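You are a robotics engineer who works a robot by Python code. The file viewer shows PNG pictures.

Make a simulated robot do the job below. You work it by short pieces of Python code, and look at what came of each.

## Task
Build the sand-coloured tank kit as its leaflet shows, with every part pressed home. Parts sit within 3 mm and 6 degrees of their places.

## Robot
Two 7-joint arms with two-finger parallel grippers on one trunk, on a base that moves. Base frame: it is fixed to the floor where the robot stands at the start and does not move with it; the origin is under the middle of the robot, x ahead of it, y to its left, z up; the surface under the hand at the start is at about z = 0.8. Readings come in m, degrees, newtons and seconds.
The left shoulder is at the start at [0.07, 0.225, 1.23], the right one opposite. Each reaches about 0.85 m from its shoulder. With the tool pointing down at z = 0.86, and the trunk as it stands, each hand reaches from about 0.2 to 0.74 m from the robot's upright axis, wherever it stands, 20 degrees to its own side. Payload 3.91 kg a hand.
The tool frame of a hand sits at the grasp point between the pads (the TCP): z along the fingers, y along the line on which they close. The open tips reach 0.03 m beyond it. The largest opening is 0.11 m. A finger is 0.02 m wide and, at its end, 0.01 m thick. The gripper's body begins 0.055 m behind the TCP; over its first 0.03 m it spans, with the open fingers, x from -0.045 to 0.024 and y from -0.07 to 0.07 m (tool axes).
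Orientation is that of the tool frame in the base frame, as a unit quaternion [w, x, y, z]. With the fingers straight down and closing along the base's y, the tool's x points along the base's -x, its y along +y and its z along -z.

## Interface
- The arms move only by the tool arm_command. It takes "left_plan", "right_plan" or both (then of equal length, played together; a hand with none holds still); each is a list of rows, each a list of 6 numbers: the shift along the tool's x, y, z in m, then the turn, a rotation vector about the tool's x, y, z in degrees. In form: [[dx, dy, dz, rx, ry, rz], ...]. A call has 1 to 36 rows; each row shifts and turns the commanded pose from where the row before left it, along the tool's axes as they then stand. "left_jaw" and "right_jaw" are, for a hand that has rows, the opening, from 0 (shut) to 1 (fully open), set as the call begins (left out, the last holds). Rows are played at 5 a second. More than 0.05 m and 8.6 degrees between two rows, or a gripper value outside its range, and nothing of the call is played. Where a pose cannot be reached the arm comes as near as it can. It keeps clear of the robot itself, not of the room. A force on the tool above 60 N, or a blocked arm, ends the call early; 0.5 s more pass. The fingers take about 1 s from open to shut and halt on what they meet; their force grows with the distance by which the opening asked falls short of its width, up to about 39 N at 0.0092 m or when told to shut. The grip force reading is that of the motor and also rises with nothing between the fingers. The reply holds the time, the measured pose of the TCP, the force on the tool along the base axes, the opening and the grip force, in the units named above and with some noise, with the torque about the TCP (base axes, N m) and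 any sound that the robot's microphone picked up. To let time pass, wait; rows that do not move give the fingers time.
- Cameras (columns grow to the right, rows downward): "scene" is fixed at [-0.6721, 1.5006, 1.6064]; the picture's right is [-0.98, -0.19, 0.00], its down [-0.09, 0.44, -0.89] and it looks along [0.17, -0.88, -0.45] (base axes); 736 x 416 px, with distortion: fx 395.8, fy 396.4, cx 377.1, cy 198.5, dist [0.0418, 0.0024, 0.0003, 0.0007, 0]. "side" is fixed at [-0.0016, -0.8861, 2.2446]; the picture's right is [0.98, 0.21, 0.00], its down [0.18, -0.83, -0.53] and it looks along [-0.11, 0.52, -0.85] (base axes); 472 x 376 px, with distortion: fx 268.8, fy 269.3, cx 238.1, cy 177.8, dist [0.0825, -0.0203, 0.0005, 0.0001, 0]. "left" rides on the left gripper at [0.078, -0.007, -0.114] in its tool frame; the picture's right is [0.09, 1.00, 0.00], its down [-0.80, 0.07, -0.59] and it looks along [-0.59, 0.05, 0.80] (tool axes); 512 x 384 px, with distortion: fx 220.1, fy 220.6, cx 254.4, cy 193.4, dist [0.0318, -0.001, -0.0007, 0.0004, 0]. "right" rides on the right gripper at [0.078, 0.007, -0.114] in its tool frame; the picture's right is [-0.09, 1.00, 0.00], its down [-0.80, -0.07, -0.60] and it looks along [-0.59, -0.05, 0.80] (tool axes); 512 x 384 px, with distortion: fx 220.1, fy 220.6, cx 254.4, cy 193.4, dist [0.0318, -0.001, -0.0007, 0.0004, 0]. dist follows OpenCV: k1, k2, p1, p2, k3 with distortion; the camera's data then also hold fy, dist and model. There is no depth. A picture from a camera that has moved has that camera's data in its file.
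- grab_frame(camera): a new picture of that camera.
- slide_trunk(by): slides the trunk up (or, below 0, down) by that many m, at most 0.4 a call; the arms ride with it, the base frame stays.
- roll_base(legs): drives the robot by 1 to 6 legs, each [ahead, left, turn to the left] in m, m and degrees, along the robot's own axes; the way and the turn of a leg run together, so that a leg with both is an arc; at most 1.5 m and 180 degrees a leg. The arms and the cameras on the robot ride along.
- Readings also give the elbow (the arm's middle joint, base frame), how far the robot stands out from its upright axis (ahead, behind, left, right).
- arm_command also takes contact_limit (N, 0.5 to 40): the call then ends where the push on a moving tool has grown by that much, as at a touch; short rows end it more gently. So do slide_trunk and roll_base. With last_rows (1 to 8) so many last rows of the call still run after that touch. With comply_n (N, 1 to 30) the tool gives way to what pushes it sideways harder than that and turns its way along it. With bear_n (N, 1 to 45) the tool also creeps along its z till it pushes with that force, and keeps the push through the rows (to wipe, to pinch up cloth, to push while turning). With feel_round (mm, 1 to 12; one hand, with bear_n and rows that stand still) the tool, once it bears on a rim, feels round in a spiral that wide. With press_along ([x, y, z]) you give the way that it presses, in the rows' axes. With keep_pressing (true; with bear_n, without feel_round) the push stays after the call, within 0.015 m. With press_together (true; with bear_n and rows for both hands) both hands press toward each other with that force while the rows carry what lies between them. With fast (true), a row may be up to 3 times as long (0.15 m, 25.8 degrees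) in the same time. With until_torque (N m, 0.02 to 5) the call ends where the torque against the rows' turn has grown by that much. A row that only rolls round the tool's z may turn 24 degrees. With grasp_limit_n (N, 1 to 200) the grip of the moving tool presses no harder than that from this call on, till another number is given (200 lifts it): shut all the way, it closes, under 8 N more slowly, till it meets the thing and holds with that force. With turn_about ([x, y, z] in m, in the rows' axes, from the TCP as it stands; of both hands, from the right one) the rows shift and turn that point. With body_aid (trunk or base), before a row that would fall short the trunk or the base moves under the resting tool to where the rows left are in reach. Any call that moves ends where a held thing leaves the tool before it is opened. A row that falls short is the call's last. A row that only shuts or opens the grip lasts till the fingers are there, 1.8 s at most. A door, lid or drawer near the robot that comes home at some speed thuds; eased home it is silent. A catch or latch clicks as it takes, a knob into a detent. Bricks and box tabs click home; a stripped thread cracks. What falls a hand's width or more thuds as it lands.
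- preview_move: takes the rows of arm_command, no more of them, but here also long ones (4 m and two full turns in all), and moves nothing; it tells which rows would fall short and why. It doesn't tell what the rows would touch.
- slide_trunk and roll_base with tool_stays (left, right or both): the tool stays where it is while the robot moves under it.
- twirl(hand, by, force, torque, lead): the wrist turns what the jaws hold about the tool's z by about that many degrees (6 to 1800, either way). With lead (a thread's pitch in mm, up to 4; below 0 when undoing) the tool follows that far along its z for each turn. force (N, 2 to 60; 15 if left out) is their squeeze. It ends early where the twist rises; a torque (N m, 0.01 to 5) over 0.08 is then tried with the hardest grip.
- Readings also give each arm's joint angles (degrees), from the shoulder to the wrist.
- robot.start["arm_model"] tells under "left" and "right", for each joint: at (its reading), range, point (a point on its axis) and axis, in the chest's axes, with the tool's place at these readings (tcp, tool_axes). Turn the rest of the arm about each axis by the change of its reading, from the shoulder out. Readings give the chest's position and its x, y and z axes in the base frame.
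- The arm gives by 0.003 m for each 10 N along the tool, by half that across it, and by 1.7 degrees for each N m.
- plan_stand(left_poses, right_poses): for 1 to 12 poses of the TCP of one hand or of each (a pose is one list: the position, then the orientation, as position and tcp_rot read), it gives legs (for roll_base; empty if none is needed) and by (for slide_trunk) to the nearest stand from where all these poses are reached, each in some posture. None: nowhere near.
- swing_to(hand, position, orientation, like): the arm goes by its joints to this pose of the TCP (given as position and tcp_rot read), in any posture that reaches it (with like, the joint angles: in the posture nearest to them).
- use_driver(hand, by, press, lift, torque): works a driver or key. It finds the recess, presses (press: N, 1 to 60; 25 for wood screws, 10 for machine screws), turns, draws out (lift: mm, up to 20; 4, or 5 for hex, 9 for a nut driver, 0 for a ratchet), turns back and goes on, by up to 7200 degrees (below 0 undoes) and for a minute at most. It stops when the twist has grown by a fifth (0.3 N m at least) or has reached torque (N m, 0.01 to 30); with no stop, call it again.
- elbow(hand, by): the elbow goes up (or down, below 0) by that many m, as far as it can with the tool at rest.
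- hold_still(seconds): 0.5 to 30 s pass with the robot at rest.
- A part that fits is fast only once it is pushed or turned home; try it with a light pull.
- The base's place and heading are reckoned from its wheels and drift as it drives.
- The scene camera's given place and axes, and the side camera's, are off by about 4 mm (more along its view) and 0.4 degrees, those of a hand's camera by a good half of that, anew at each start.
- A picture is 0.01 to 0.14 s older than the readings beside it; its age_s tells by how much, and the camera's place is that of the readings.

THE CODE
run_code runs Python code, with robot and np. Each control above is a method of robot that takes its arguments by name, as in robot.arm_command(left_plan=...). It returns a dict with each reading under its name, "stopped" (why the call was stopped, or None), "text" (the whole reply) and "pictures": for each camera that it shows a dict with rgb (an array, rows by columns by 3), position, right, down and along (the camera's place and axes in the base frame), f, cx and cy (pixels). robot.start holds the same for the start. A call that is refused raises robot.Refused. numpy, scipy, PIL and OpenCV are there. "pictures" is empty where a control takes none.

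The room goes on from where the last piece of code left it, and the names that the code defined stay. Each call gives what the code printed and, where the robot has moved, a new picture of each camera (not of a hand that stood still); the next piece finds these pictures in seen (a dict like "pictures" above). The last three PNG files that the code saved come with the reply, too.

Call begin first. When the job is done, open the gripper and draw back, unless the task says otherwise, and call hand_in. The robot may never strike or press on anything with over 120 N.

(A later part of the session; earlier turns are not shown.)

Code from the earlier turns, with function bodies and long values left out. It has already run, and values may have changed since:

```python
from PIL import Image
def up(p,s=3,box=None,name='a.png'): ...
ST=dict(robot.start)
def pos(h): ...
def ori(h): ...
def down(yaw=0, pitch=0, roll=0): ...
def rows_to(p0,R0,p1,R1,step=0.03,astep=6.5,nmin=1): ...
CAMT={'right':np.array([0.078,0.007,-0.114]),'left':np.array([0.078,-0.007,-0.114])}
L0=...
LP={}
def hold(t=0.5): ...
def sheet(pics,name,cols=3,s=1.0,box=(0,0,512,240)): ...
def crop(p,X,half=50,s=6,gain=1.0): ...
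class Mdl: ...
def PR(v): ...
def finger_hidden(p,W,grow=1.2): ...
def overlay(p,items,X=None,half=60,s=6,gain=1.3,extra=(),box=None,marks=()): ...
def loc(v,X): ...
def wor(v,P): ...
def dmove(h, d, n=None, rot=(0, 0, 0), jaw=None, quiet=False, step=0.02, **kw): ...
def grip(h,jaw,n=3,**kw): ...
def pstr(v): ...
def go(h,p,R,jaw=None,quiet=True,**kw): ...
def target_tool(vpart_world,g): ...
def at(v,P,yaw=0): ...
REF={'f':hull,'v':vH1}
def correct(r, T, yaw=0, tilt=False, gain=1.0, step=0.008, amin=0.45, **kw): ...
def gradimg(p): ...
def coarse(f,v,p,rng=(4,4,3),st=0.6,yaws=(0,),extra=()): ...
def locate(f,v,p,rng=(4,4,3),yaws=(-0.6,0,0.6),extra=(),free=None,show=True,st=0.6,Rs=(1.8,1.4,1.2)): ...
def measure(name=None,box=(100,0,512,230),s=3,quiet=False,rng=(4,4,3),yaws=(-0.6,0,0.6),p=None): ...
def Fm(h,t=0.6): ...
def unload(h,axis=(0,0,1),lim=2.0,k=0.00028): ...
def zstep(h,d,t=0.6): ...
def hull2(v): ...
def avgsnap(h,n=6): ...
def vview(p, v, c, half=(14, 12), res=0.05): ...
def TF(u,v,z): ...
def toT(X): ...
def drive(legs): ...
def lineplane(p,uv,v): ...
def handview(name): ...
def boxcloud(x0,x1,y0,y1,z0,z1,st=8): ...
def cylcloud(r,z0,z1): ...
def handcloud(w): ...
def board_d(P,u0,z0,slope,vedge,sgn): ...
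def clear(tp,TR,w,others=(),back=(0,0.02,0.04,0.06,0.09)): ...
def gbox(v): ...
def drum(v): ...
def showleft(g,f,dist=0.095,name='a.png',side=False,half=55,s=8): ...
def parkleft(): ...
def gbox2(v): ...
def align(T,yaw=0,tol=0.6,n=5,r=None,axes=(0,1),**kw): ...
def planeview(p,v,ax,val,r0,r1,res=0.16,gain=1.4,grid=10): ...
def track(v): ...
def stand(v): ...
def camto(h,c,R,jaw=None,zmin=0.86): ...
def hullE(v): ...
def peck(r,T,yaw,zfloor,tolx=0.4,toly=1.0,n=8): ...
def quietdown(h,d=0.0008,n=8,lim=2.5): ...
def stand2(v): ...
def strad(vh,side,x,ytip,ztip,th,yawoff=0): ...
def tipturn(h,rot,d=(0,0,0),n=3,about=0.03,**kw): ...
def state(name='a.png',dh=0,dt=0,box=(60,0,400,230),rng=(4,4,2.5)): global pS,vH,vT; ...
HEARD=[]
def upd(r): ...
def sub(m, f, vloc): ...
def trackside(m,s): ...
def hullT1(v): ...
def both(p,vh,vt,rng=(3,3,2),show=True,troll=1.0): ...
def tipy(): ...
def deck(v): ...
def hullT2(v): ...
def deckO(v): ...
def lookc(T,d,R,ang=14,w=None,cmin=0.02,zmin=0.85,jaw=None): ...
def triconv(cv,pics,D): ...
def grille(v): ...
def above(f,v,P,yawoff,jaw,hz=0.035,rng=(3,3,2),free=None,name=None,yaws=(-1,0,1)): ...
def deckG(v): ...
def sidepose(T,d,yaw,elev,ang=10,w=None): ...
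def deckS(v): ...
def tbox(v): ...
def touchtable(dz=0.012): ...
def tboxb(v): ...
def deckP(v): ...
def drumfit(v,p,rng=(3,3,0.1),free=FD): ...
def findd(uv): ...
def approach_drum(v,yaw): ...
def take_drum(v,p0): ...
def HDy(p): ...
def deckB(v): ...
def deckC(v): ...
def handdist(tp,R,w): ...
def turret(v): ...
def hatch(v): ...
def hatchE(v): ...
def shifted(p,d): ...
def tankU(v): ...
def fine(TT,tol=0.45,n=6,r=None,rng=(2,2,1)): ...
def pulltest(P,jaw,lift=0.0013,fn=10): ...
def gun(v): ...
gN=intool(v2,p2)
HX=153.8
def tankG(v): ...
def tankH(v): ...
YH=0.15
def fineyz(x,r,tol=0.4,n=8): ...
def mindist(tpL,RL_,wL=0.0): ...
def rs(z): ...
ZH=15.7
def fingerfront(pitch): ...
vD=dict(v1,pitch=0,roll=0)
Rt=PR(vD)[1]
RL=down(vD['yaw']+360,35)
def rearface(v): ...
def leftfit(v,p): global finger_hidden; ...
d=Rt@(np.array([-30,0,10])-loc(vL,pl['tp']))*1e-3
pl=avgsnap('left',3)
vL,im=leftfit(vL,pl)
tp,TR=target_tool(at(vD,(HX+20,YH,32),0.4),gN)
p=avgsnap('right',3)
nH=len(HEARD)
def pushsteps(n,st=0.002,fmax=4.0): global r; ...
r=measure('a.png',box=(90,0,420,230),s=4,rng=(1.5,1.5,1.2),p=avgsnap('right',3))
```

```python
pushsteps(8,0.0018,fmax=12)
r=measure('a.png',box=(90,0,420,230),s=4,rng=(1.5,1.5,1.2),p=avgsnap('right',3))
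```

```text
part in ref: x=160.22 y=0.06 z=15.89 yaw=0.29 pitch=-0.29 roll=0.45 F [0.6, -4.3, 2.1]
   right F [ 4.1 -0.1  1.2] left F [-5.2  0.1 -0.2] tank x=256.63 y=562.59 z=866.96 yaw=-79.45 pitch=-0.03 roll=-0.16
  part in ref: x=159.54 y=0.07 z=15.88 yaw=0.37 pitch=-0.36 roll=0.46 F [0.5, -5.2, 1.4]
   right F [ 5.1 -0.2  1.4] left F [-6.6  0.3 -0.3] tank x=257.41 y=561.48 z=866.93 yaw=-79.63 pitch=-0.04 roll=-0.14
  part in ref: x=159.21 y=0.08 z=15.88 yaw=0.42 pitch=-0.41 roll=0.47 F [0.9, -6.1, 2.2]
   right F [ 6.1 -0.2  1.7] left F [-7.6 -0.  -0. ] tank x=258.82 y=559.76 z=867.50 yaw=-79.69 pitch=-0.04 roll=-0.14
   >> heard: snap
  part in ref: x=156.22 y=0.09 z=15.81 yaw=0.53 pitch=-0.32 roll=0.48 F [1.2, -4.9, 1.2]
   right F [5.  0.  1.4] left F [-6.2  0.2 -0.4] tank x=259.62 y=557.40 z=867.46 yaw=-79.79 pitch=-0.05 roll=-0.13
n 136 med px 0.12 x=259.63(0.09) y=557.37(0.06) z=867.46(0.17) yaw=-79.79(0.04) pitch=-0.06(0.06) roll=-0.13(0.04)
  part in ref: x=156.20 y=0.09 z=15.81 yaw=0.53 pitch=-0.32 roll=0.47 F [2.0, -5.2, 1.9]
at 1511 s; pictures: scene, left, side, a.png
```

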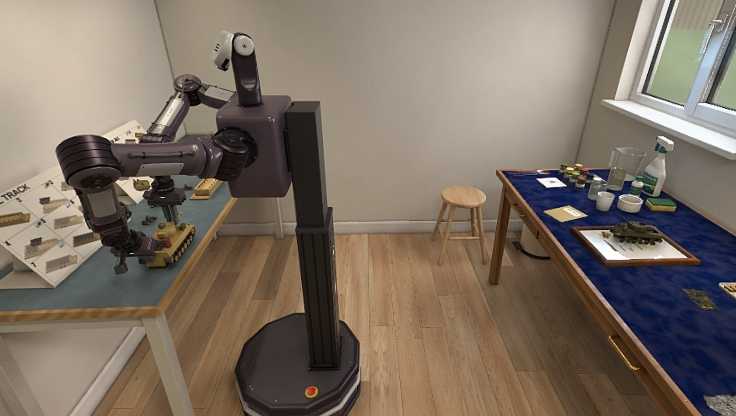

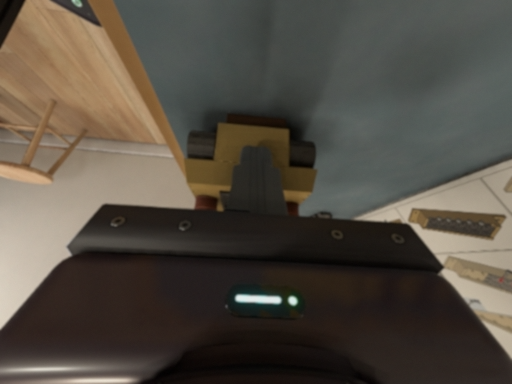

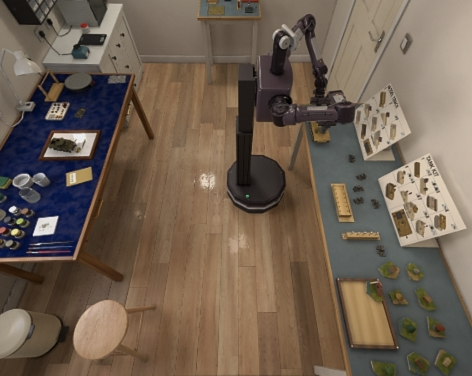

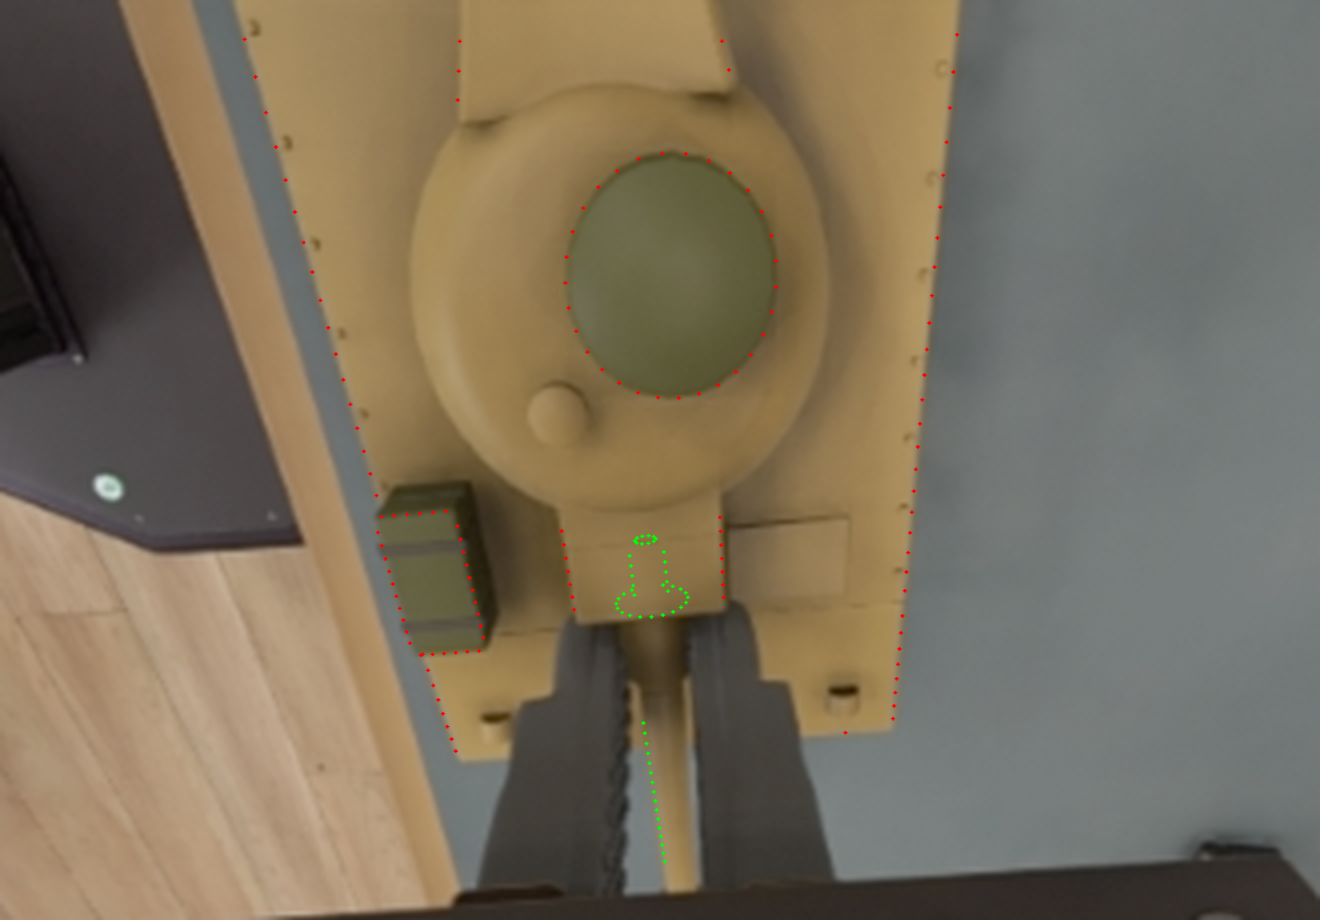

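```python
print(pos('left'),pos('right'))
print(REF['v'],Rt)
print(HEARD[-5:])
```

```text
[0.2573 0.5823 0.8737] [0.29   0.3918 0.9109]
{'x': np.float64(259.6295042170171), 'y': np.float64(557.3720773080344), 'z': np.float64(867.4570446207998), 'yaw': np.float64(-79.79202311004705), 'pitch': np.float64(-0.05540575967499936), 'roll': np.float64(-0.1279555159535922), 'wt': 47, 'wb': 52, 'H': 19.6, 'xg': 168, 'xf': 210, 'hf': np.float64(1.441983244277296), 'xb': 0, 'xr': 0, 'o0': 12, 'o1': 68, 'ow': 21, 'px': 34, 'py': 36, 'ph': 7.5, 'pr': 1.4, 'bx': np.float64(112.19504216279145), 'bh': np.float64(9.497113521028332), 'br': np.float64(14.689333121801031), 'gx': np.float64(40.30887265808483), 'gy': np.float64(0.3100866756710009), 'gz': 1.8, 'gt': 2.4, 'GL': np.float64(60.54621637261786), 'GW': np.float64(47.348211775891805), 'hl': 15.7, 'hw': 5.8, 'hh': 9, 't1': 143.8, 't2': 157.8, 'ty': -37, 'th': 5.5, 'tr': 1.8, 'drums': (-1, 1), 'hatch': 1, 'my': np.float64(0.04757727353965216), 'mw': np.float64(11.802637768411179), 'by': np.float64(-0.3091690817414419), 'hx': np.float64(105.71888368624525), 'hy': np.float64(6.932497612367143), 'hr': np.float64(11.457820854668784), 'tx': np.float64(151.35149992331355), 'tyy': np.float64(-37.029802487448684), 'ta': np.float64(12.700204425153105), 'tb': np.float64(6.599398677057204)} [[ 0.1837  0.983   0.    ]
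 [-0.983   0.1837  0.    ]
 [ 0.      0.      1.    ]]
[(1065.8, 'heard: snap'), (1122.7, 'heard: snap'), (1209.9, 'heard: snap'), (1281.0, 'heard: snap'), (1509.4, 'heard: snap')]
at 1511 s; pictures: none, as the robot has not moved
```

```python
nH=len(HEARD)
pushsteps(1,0.0015,fmax=12)
print(pos('left'),pos('right'))
pushsteps(1,0.0015,fmax=12)
print(pos('left'),pos('right'))
r=measure('m.png')
```

```text
part in ref: x=155.21 y=0.12 z=15.81 yaw=0.72 pitch=-0.41 roll=0.46 F [1.6, -5.1, 0.9]
   right F [ 6.1 -0.5  1.7] left F [-7.4  0.   0.2] tank x=260.27 y=555.96 z=867.46 yaw=-79.98 pitch=-0.05 roll=-0.12
[0.2573 0.5814 0.8739] [0.29   0.3913 0.9109]
  part in ref: x=155.23 y=0.12 z=15.84 yaw=0.74 pitch=-0.59 roll=0.47 F [0.6, -7.1, 1.7]
   right F [ 7.8 -0.3  1.9] left F [-9.1 -0.2  0. ] tank x=260.19 y=556.46 z=867.38 yaw=-79.96 pitch=-0.09 roll=-0.08
[0.2564 0.5804 0.873 ] [0.2899 0.3919 0.911 ]
n 137 med px 0.13 x=260.18(0.10) y=556.47(0.06) z=867.39(0.17) yaw=-79.96(0.04) pitch=-0.09(0.06) roll=-0.09(0.04)
  part in ref: x=155.25 y=0.11 z=15.83 yaw=0.73 pitch=-0.60 roll=0.47 F [0.2, -8.0, 2.7]
at 1516 s; pictures: scene, side, m.png
```

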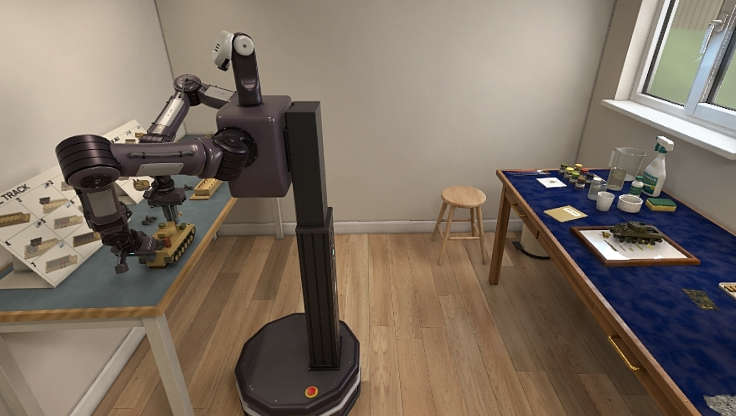

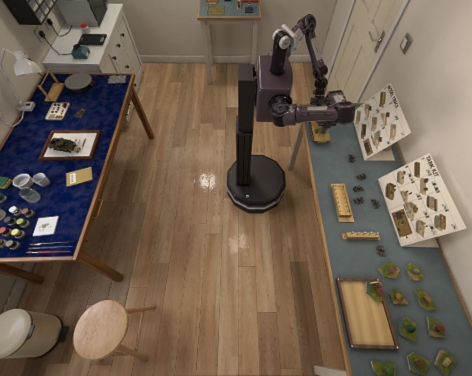

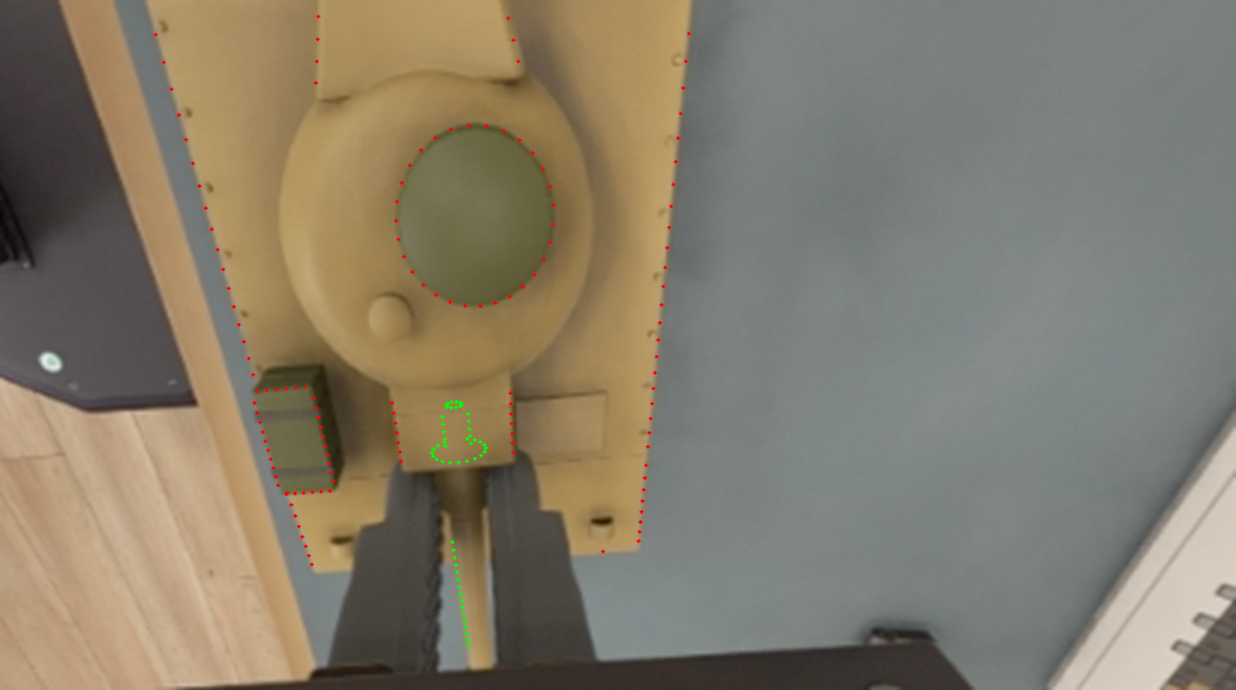

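```python
dmove('left',Rt@np.array([-0.010,0,0]),4)
h_=hold(0.7);print(h_['right_mean force'],h_['left_mean force'])
dmove('left',Rt@np.array([-0.04,0,0.005]),4)
h_=hold(0.7);print(h_['right_mean force'],h_['left_mean force'])
r=measure('m.png')
```

```text
left p=[0.255  0.5877 0.8725] z=[ 0.103 -0.566 -0.818] yaw=280.7 F=[0.4, 0.3, -0.7] M=[-0.01, 0.0, 0.02] w=0.0002 gf=0.1
[0.23, -0.43, 0.42] [-0.1, 0.08, -0.28]
left p=[0.248  0.6264 0.8797] z=[ 0.106 -0.566 -0.818] yaw=280.7 F=[0.6, 0.4, 0.1] M=[-0.03, -0.01, 0.01] w=0.0002 gf=0.2
[-0.17, 0.29, 0.71] [-0.05, 0.13, -0.01]
n 137 med px 0.13 x=259.90(0.09) y=558.95(0.06) z=867.50(0.17) yaw=-80.04(0.04) pitch=-0.02(0.06) roll=-0.08(0.04)
  part in ref: x=155.18 y=0.15 z=15.75 yaw=0.86 pitch=-0.02 roll=0.48 F [0.8, 0.0, 0.9]
at 1520 s; pictures: scene, left, side, m.png
```

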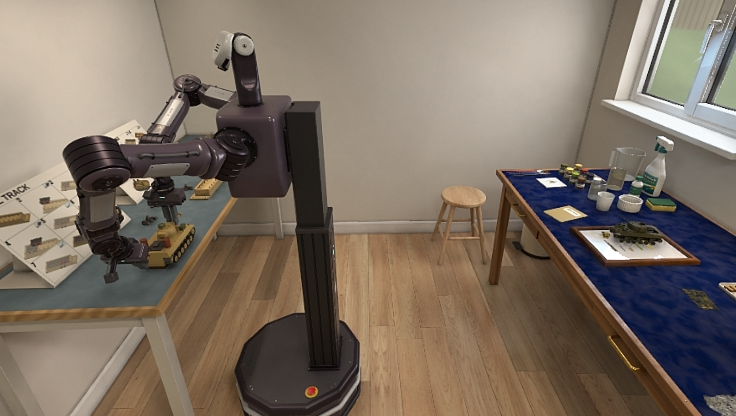

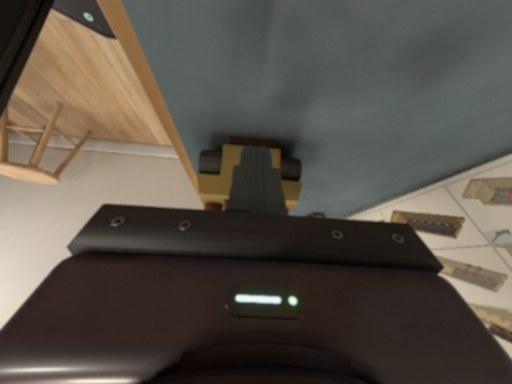

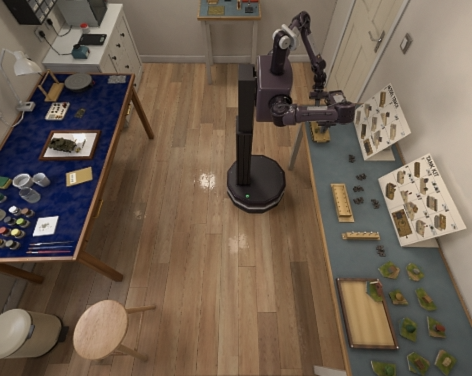

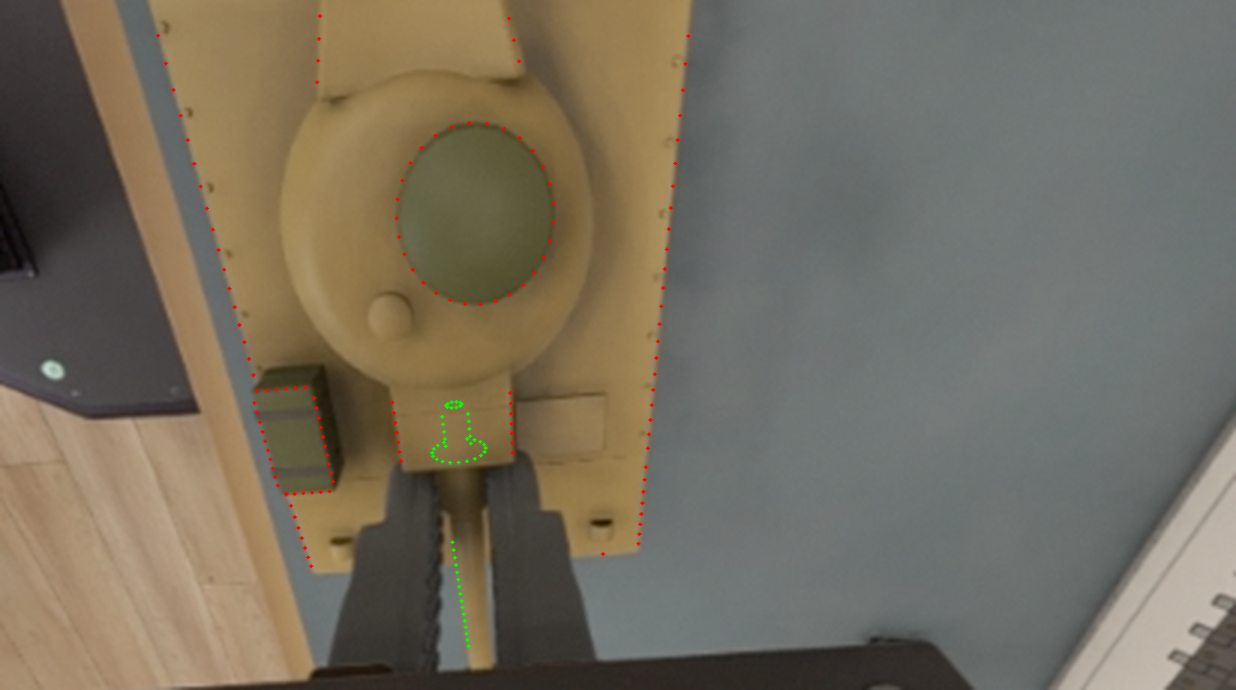

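```python
grip('right',0.17,6)
h_=hold(0.6);print(h_['right_mean force'])
dmove('right',Rt@np.array([0.002,0,0.025]),5,contact_limit=4)
dmove('right',np.array([0,0,0.06]),4)
dmove('left',Rt@np.array([-0.05,0,0.08]),5)
```

```text
right p=[0.2896 0.394  0.9111] z=[ 0.  0. -1.] yaw=280.6 F=[-0.1, -1.0, -0.4] M=[0.03, -0.01, 0.0] w=0.0187 gf=0.1
[-0.4, -0.05, 0.17]
right p=[0.2882 0.3909 0.9356] z=[ 0.  0. -1.] yaw=280.6 F=[-0.2, -0.2, 0.6] M=[0.01, 0.0, 0.0] w=0.0187 gf=0.0
right p=[0.2891 0.3939 0.9971] z=[-0.002  0.001 -1.   ] yaw=280.6 F=[0.0, 0.7, 0.3] M=[0.06, 0.01, 0.0] w=0.0187 gf=0.1
left p=[0.2388 0.6765 0.96  ] z=[ 0.106 -0.566 -0.818] yaw=280.7 F=[0.1, -1.0, -0.6] M=[0.0, 0.01, 0.02] w=0.0002 gf=0.0
at 1526 s; pictures: scene, right, left, side
```

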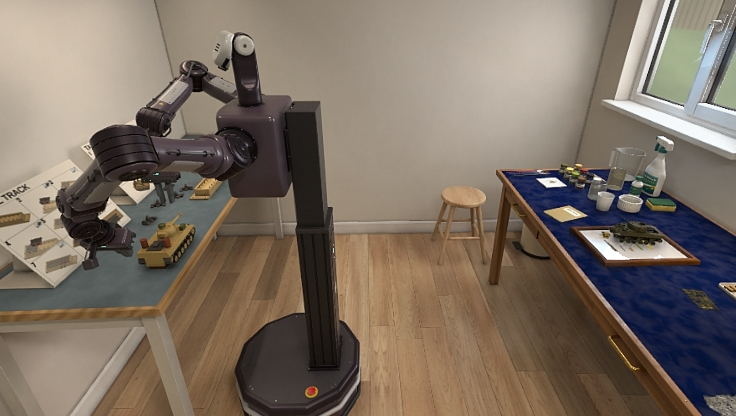

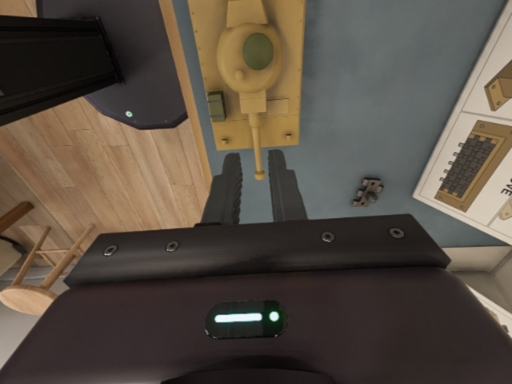

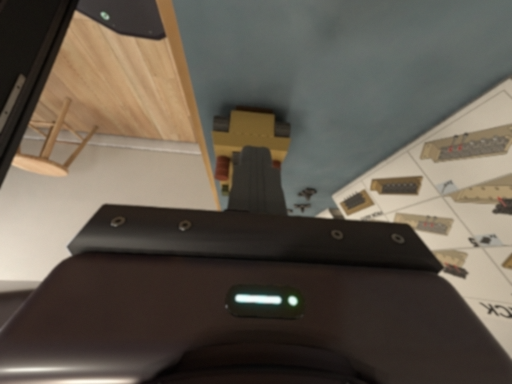

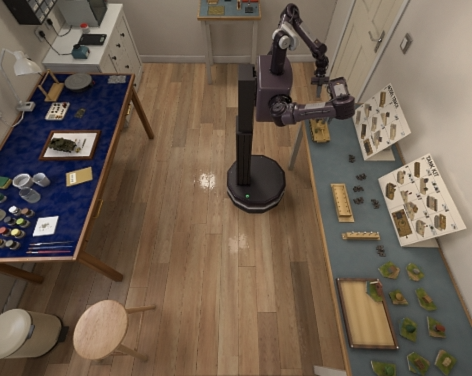

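```python
import os,glob
fs=sorted(glob.glob('*.png'),key=os.path.getmtime);print(os.getcwd(),fs)
p=avgsnap('right')
Image.fromarray(p['rgb'][0:200,150:360]).resize((1050,1000),Image.BICUBIC).save('z.png')
```

```text
/workdir/runs/start0 ['e.png', 'f.png', 'c.png', 'd.png', 'b.png', 'a.png', 'm.png']
at 1527 s; pictures: scene, side, z.png
```

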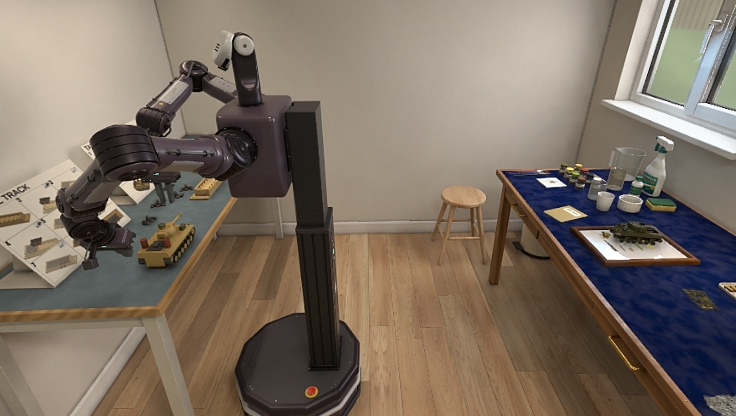

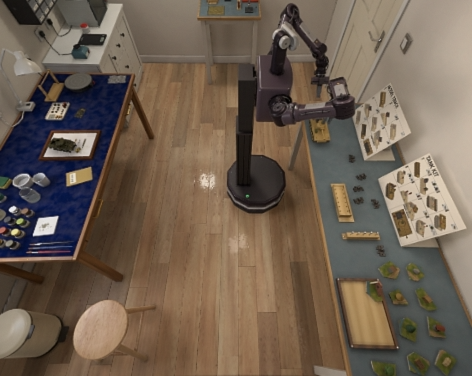

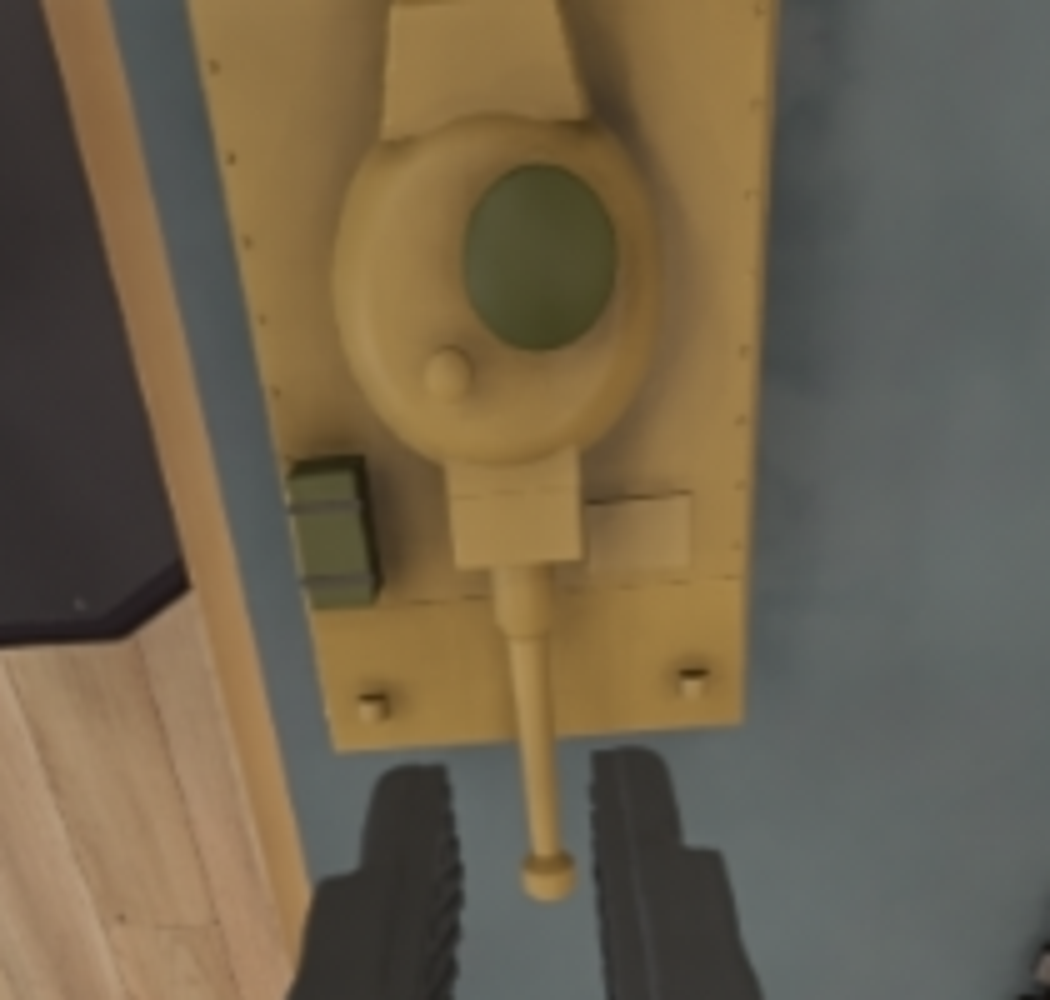

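```python
names=[]
for k,v in list(globals().items()):
    if isinstance(v,dict) and 'rgb' in v: names.append((k,np.round(v.get('position',[0,0,0]),2).tolist(),np.round(v.get('along',[0,0,0]),2).tolist()))
    elif isinstance(v,(list,tuple)) and len(v) and isinstance(v[0],dict) and 'rgb' in v[0]: names.append((k,len(v),np.round(v[0].get('position',[0,0,0]),2).tolist(),np.round(v[0].get('along',[0,0,0]),2).tolist()))
for n in names: print(n)
vD=dict(vD,**{k:REF['v'][k] for k in ('x','y','z','yaw')})
print(pstr(vD))
```

```text
('p', [0.28, 0.47, 1.11], [0.06, -0.59, -0.8])
('S', [-0.0, -0.89, 2.24], [-0.11, 0.52, -0.85])
('C', [-0.67, 1.5, 1.61], [0.17, -0.88, -0.45])
('p2', [0.63, -0.17, 0.99], [0.17, -0.57, -0.8])
('A1', [0.52, -0.09, 1.24], [-0.59, -0.07, -0.8])
('L0', [0.52, -0.08, 1.07], [0.65, 0.2, -0.73])
('CAL', 12, [0.53, -0.04, 1.07], [-0.59, -0.08, -0.8])
('_', 1, [0.28, 0.47, 1.03], [0.04, -0.59, -0.8])
('HV', 3, [0.27, 0.24, 1.0], [-0.45, -0.04, -0.89])
('HC', 6, [0.28, 0.49, 1.03], [-0.48, -0.05, -0.88])
('EV', 4, [0.34, 0.23, 1.03], [-0.28, 0.35, -0.89])
('EC', 4, [0.34, 0.23, 1.03], [-0.28, 0.35, -0.89])
('p0', [0.63, -0.17, 0.94], [0.17, -0.57, -0.8])
('UE', [0.32, 0.66, 1.07], [-0.41, -0.91, 0.06])
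('UEr', [0.42, 0.35, 1.07], [-0.76, 0.65, 0.05])
('pd', [0.33, 0.55, 0.97], [-0.59, -0.07, -0.81])
('pa', [0.33, 0.55, 0.98], [-0.59, -0.07, -0.8])
('BV', 3, [0.53, 0.22, 1.05], [0.29, 0.12, -0.95])
('BC', 2, [0.53, 0.22, 1.05], [0.29, 0.12, -0.95])
('pb', [0.7, 0.25, 1.05], [-0.2, -0.02, -0.98])
('cs', 4, [0.33, 0.24, 0.94], [-0.59, -0.06, -0.8])
('pl', [0.22, 0.73, 0.92], [0.23, -0.92, -0.32])
('pr', [0.4, 0.37, 1.07], [-0.73, 0.68, 0.05])
('pl2', [0.26, 0.88, 1.07], [-0.43, -0.9, 0.05])
('pr2', [0.54, 0.3, 1.21], [-0.59, -0.07, -0.8])
('pB', [0.37, 0.3, 0.97], [-0.2, -0.02, -0.98])
('tc', [0.08, 0.01, -0.11], [-0.59, -0.05, 0.8])
('TV', 4, [0.38, 0.5, 1.04], [-0.43, -0.13, -0.89])
('TC', 4, [0.46, 0.53, 0.98], [-0.84, -0.14, -0.53])
('TV2', 4, [0.46, 0.53, 0.98], [-0.84, -0.14, -0.53])
('E1', [0.37, 0.43, 1.01], [0.14, -0.45, -0.88])
('E2', [0.27, 0.39, 1.02], [0.14, -0.46, -0.88])
('E3', [0.46, 0.47, 1.02], [0.14, -0.46, -0.88])
('Es', 3, [0.37, 0.43, 1.01], [0.14, -0.45, -0.88])
('p1', [0.63, -0.17, 0.94], [0.17, -0.57, -0.8])
('pS', [0.22, 0.54, 0.96], [0.07, -0.59, -0.8])
('pb1', [0.38, -0.17, 1.03], [-0.48, -0.05, -0.88])
('ps', [-0.0, -0.89, 2.24], [-0.11, 0.52, -0.85])
('pc', [-0.67, 1.5, 1.61], [0.17, -0.88, -0.45])
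('DK', 5, [0.34, 0.69, 1.04], [-0.41, -0.03, -0.91])
('csK', 5, [0.34, 0.69, 1.04], [-0.42, -0.03, -0.91])
('GR', 5, [0.44, 0.54, 1.13], [-0.29, -0.0, -0.96])
('csG', 5, [0.44, 0.54, 1.13], [-0.29, -0.0, -0.96])
('GV', 4, [0.33, 0.53, 1.05], [-0.59, -0.07, -0.8])
('q', [0.29, 0.47, 1.04], [0.04, -0.59, -0.8])
('TB', 5, [0.57, -0.13, 1.06], [-0.37, -0.02, -0.93])
('csB', 4, [0.62, -0.13, 0.98], [-0.66, -0.08, -0.75])
('pA', [0.34, 0.46, 1.07], [-0.59, -0.07, -0.8])
('pDr', [0.47, 0.3, 1.06], [-0.42, -0.03, -0.91])
('QL', 3, [0.32, 0.28, 0.87], [-0.44, 0.79, 0.43])
('TU', 6, [0.39, 0.16, 1.03], [-0.42, -0.03, -0.91])
('csU', 6, [0.39, 0.16, 1.03], [-0.42, -0.03, -0.91])
('pH', [0.34, 0.46, 1.1], [-0.59, -0.07, -0.8])
('csH', 3, [0.27, 0.24, 1.0], [-0.45, -0.04, -0.89])
('MV', 1, [0.3, 0.27, 0.91], [-0.13, 0.93, 0.34])
('NV', 3, [0.63, -0.27, 1.06], [-0.25, -0.06, -0.97])
('csN', 3, [0.63, -0.27, 1.06], [-0.25, -0.06, -0.97])
('pT', [0.28, 0.47, 1.03], [0.04, -0.59, -0.8])
x=259.90 y=558.95 z=867.50 yaw=-80.04 pitch=0.00 roll=0.00
at 1527 s; pictures: none, as the robot has not moved
```

```python
T=wor(vD,(156,0,17))
R=down(280,-30)
ang=14
dirc=R@np.array([-np.sin(np.radians(ang)),0,np.cos(np.radians(ang))]);tp=T-dirc*0.17-R@CAMT['right']
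print(tp,dirc)
Fi,B=handcloud(0.02);P=np.vstack([Fi,B])@R.T+tp;print(P.min(0),P.max(0))
print(robot.preview_move(right_plan=rows_to(pos('right'),ori('right'),tp,R,0.04,8))['text'])
```

```text
[0.29   0.3476 0.9102] [-0.0479  0.2714 -0.9613]
[0.2348 0.1769 0.8792] [0.3658 0.3923 1.1542]
every row is in reach
at 1527 s; pictures: scene, side
```

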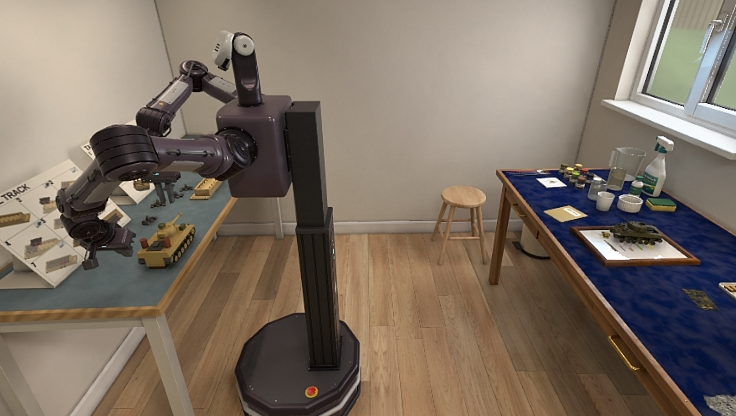

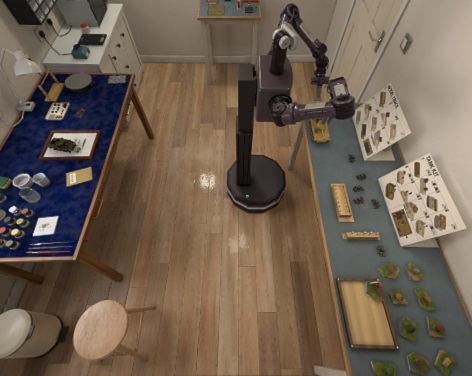

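```python
tp=T-dirc*0.23-R@CAMT['right']
Fi,B=handcloud(0.02);P=np.vstack([Fi,B])@R.T+tp;print(tp,P.min(0))
go('right',tp+np.array([0,0,0.03]),R)
go('right',tp,R)
pG=avgsnap('right')
c,_=crop(pG,T,half=70,s=7)
Image.fromarray(c).save('z.png')
```

```text
[0.2928 0.3313 0.9679] [0.2377 0.1606 0.9369]
at 1530 s; pictures: scene, right, side, z.png
```

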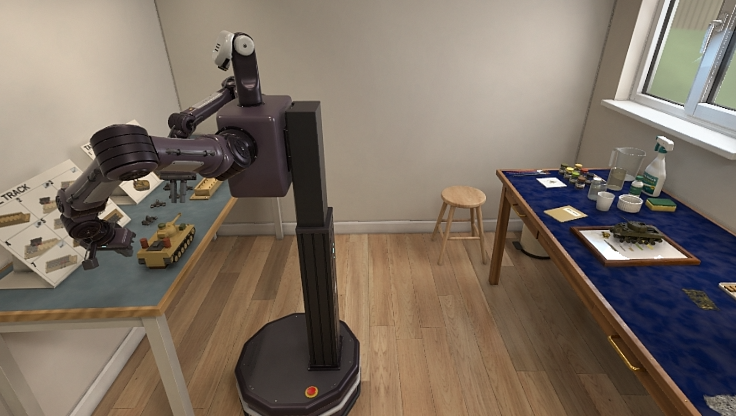

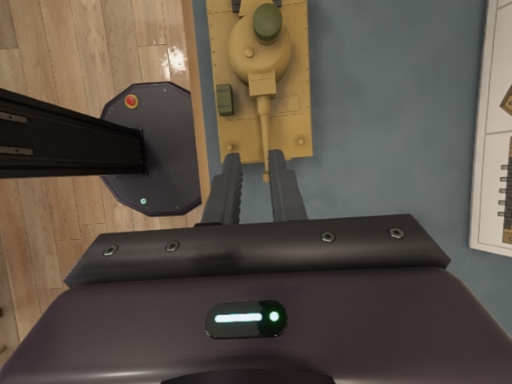

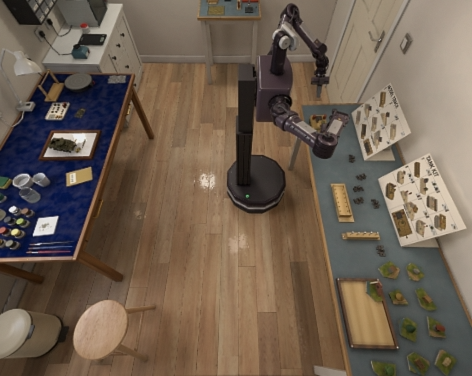

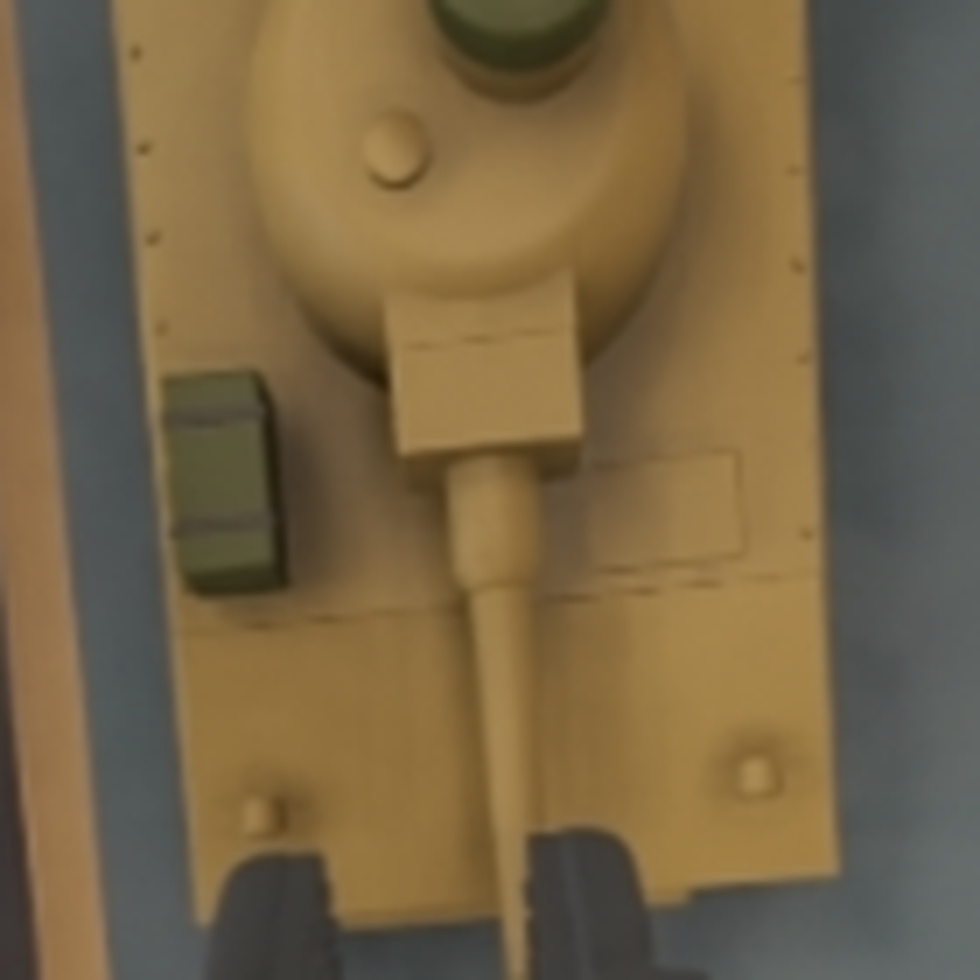

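```python
up(L0,2.5,None,'z.png')
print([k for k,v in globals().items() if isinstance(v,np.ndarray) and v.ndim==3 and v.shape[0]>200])
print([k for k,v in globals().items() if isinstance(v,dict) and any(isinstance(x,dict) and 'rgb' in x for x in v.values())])
```

```text
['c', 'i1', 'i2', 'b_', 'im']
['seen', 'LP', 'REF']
at 1530 s; pictures: z.png
```

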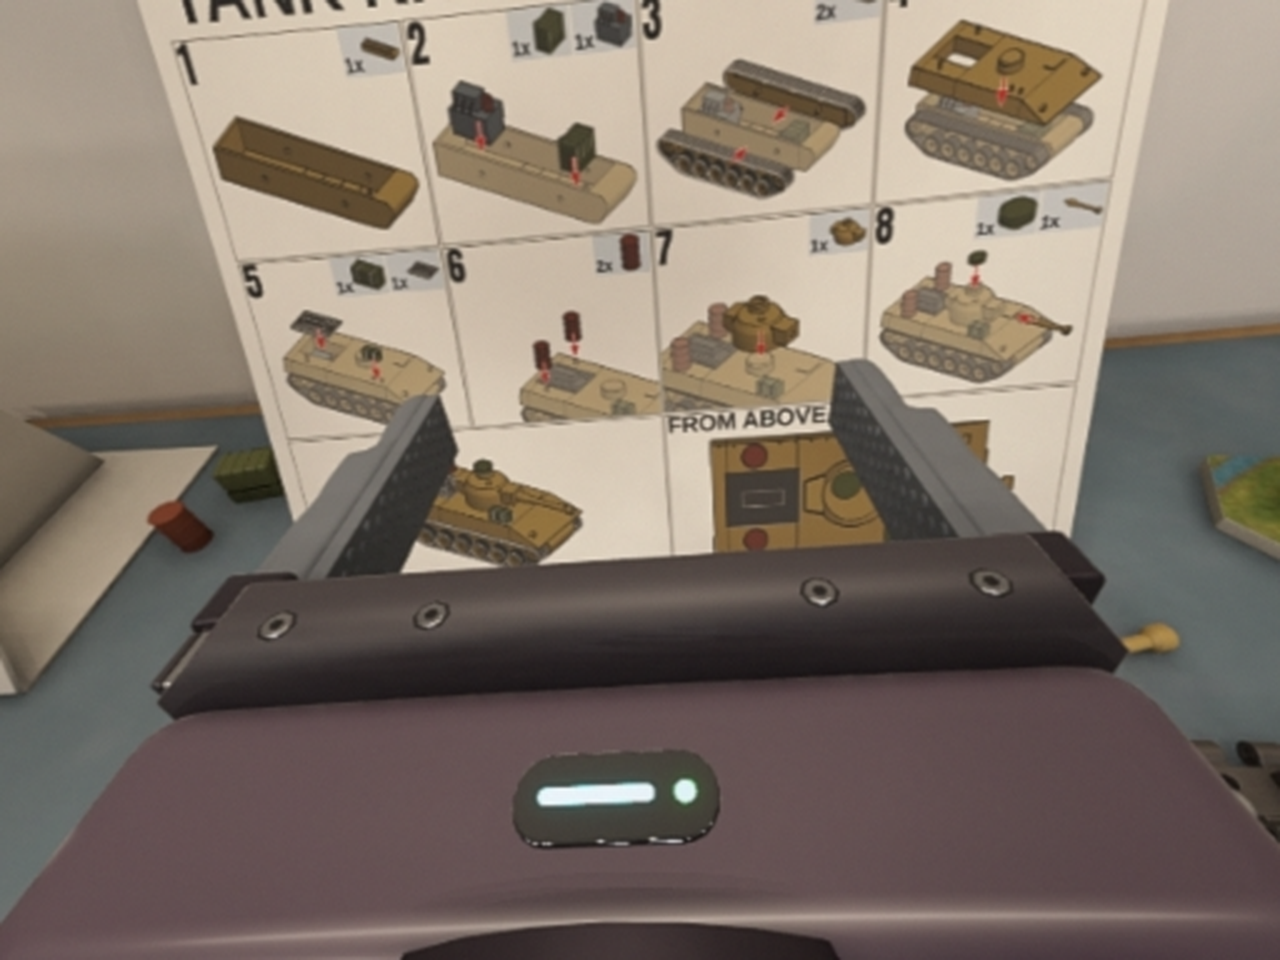

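```python
print(LP.keys())
ps_=[v for v in LP.values() if isinstance(v,dict)]
sheet(ps_,'y.png',cols=4,s=0.9,box=(0,0,512,240))
T=wor(vD,(105,0,17))
R=down(280,-16)
dirc=R@np.array([-np.sin(np.radians(ang)),0,np.cos(np.radians(ang))])
tp=T-dirc*0.30-R@CAMT['right']
Fi,B=handcloud(0.11);P=np.vstack([Fi,B])@R.T+tp;print(tp,P.min(0),P.max(0),pos('left'))
go('right',pos('right')+np.array([0,0,0.06]),ori('right'))
go('right',tp,R,jaw=1.0)
hold(0.8)
pF=avgsnap('right')
Image.fromarray(planeview(pF,vD,2,0,(-25,250),(-70,70),res=0.2,gain=1.2,grid=0)).save('z.png')
```

```text
dict_keys(['a', 'b', 'c', 'd', 'e', 'f'])
[0.2806 0.4011 1.0532] [0.2087 0.2808 1.0216] [0.3549 0.4792 1.3087] [0.239  0.6762 0.9602]
at 1534 s; pictures: scene, right, side, y.png, z.png
```

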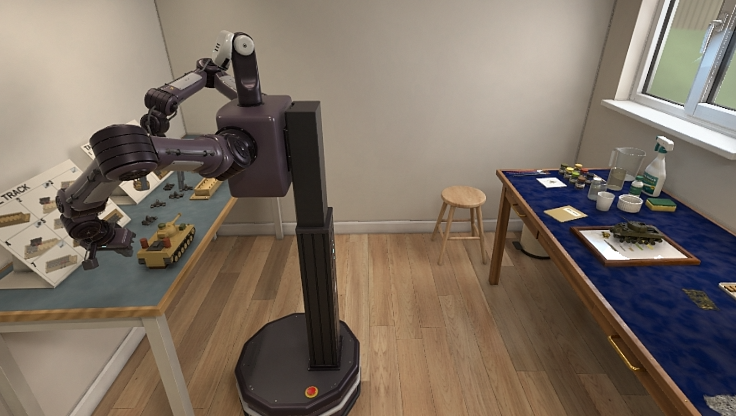

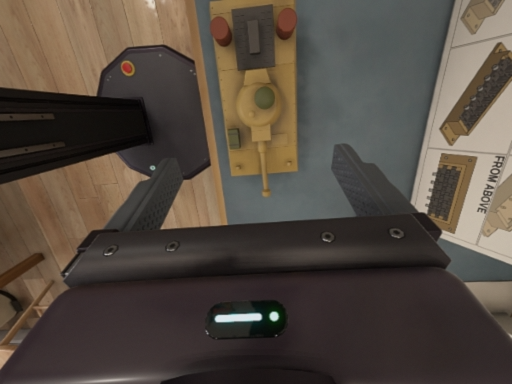

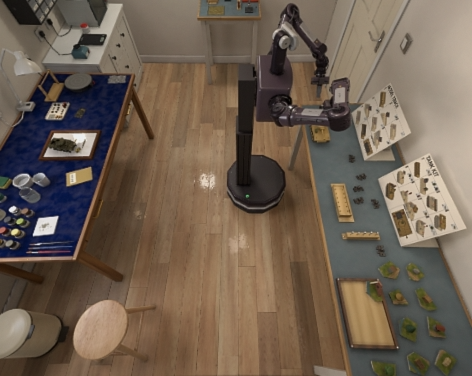

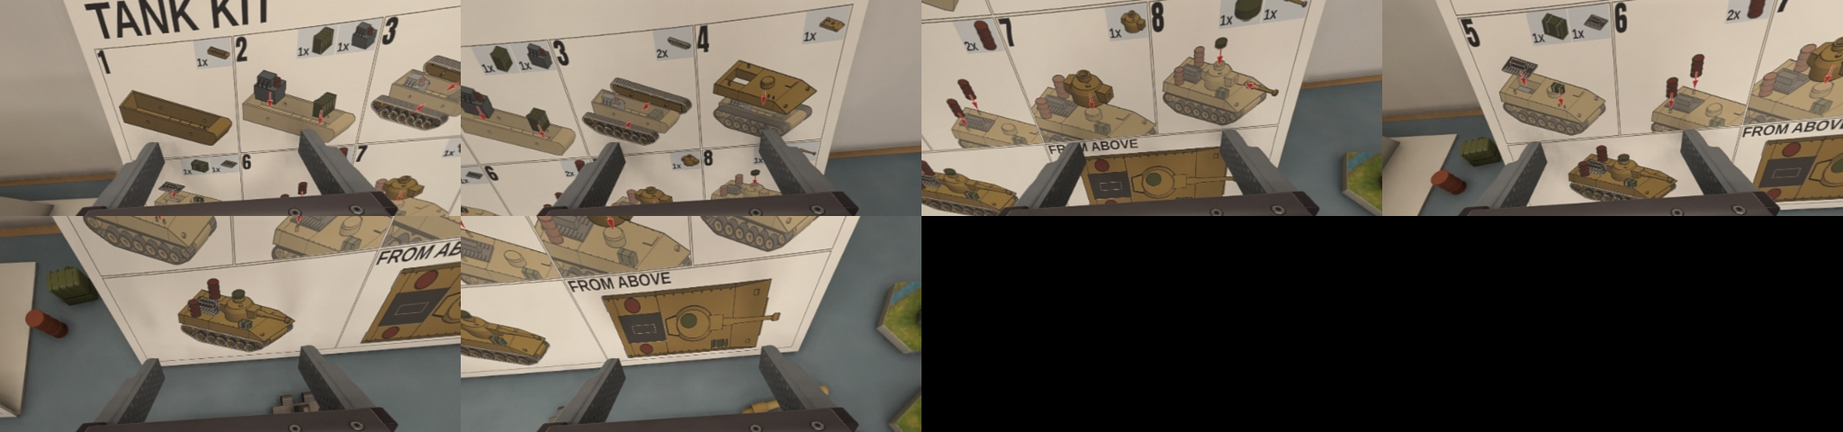

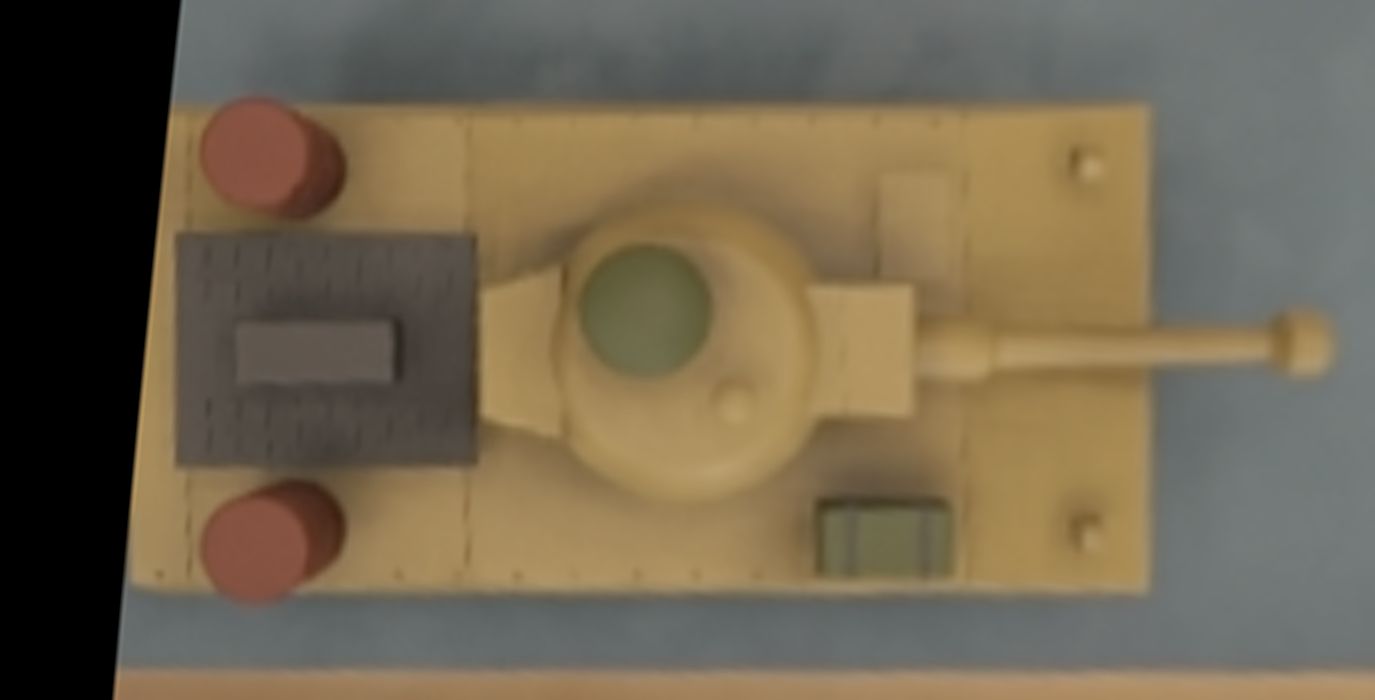

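```python
go('left',pos('left')+np.array([0.0,0.06,0.15]),ori('left'),jaw=1.0)
go('right',np.array([0.30,0.20,1.12]),down(290,0),jaw=1.0)
h_=hold(1.5)
print(pos('left'),pos('right'),ST['left_grip_width'],ST['right_grip_width'],HEARD[-2:])
pc_=avgsnap('scene');up(pc_,6,(100,170,260,290),'z.png')
ps_=avgsnap('side');up(ps_,5,(280,70,472,376),'y.png')
```

```text
[0.2409 0.7343 1.1067] [0.3001 0.2014 1.1178] 0.1099 0.1098 [(1281.0, 'heard: snap'), (1509.4, 'heard: snap')]
Traceback (most recent call last):
  File "code37", line 3, in avgsnap
    p=snap(h);ims=[p['rgb'].astype(float)]
  File "code15", line 5, in snap
    p=_snap0(h,wait);p['q']=list(ST[h+'_joint angles'])
  File "code12", line 4, in snap
    p=dict(grab(h));p['tp']=pos(h);p['tR']=ori(h);p['hand']=h;p['w']=ST[h+'_grip_width'];p['t']=ST['time_s']
                            ~~~^^^
  File "code3", line 7, in pos
    def pos(h): return np.array(ST[h+'_position'],float)
                                ~~^^^^^^^^^^^^^^^
KeyError: 'scene_position'
at 1540 s; pictures: scene, right, left, side
```

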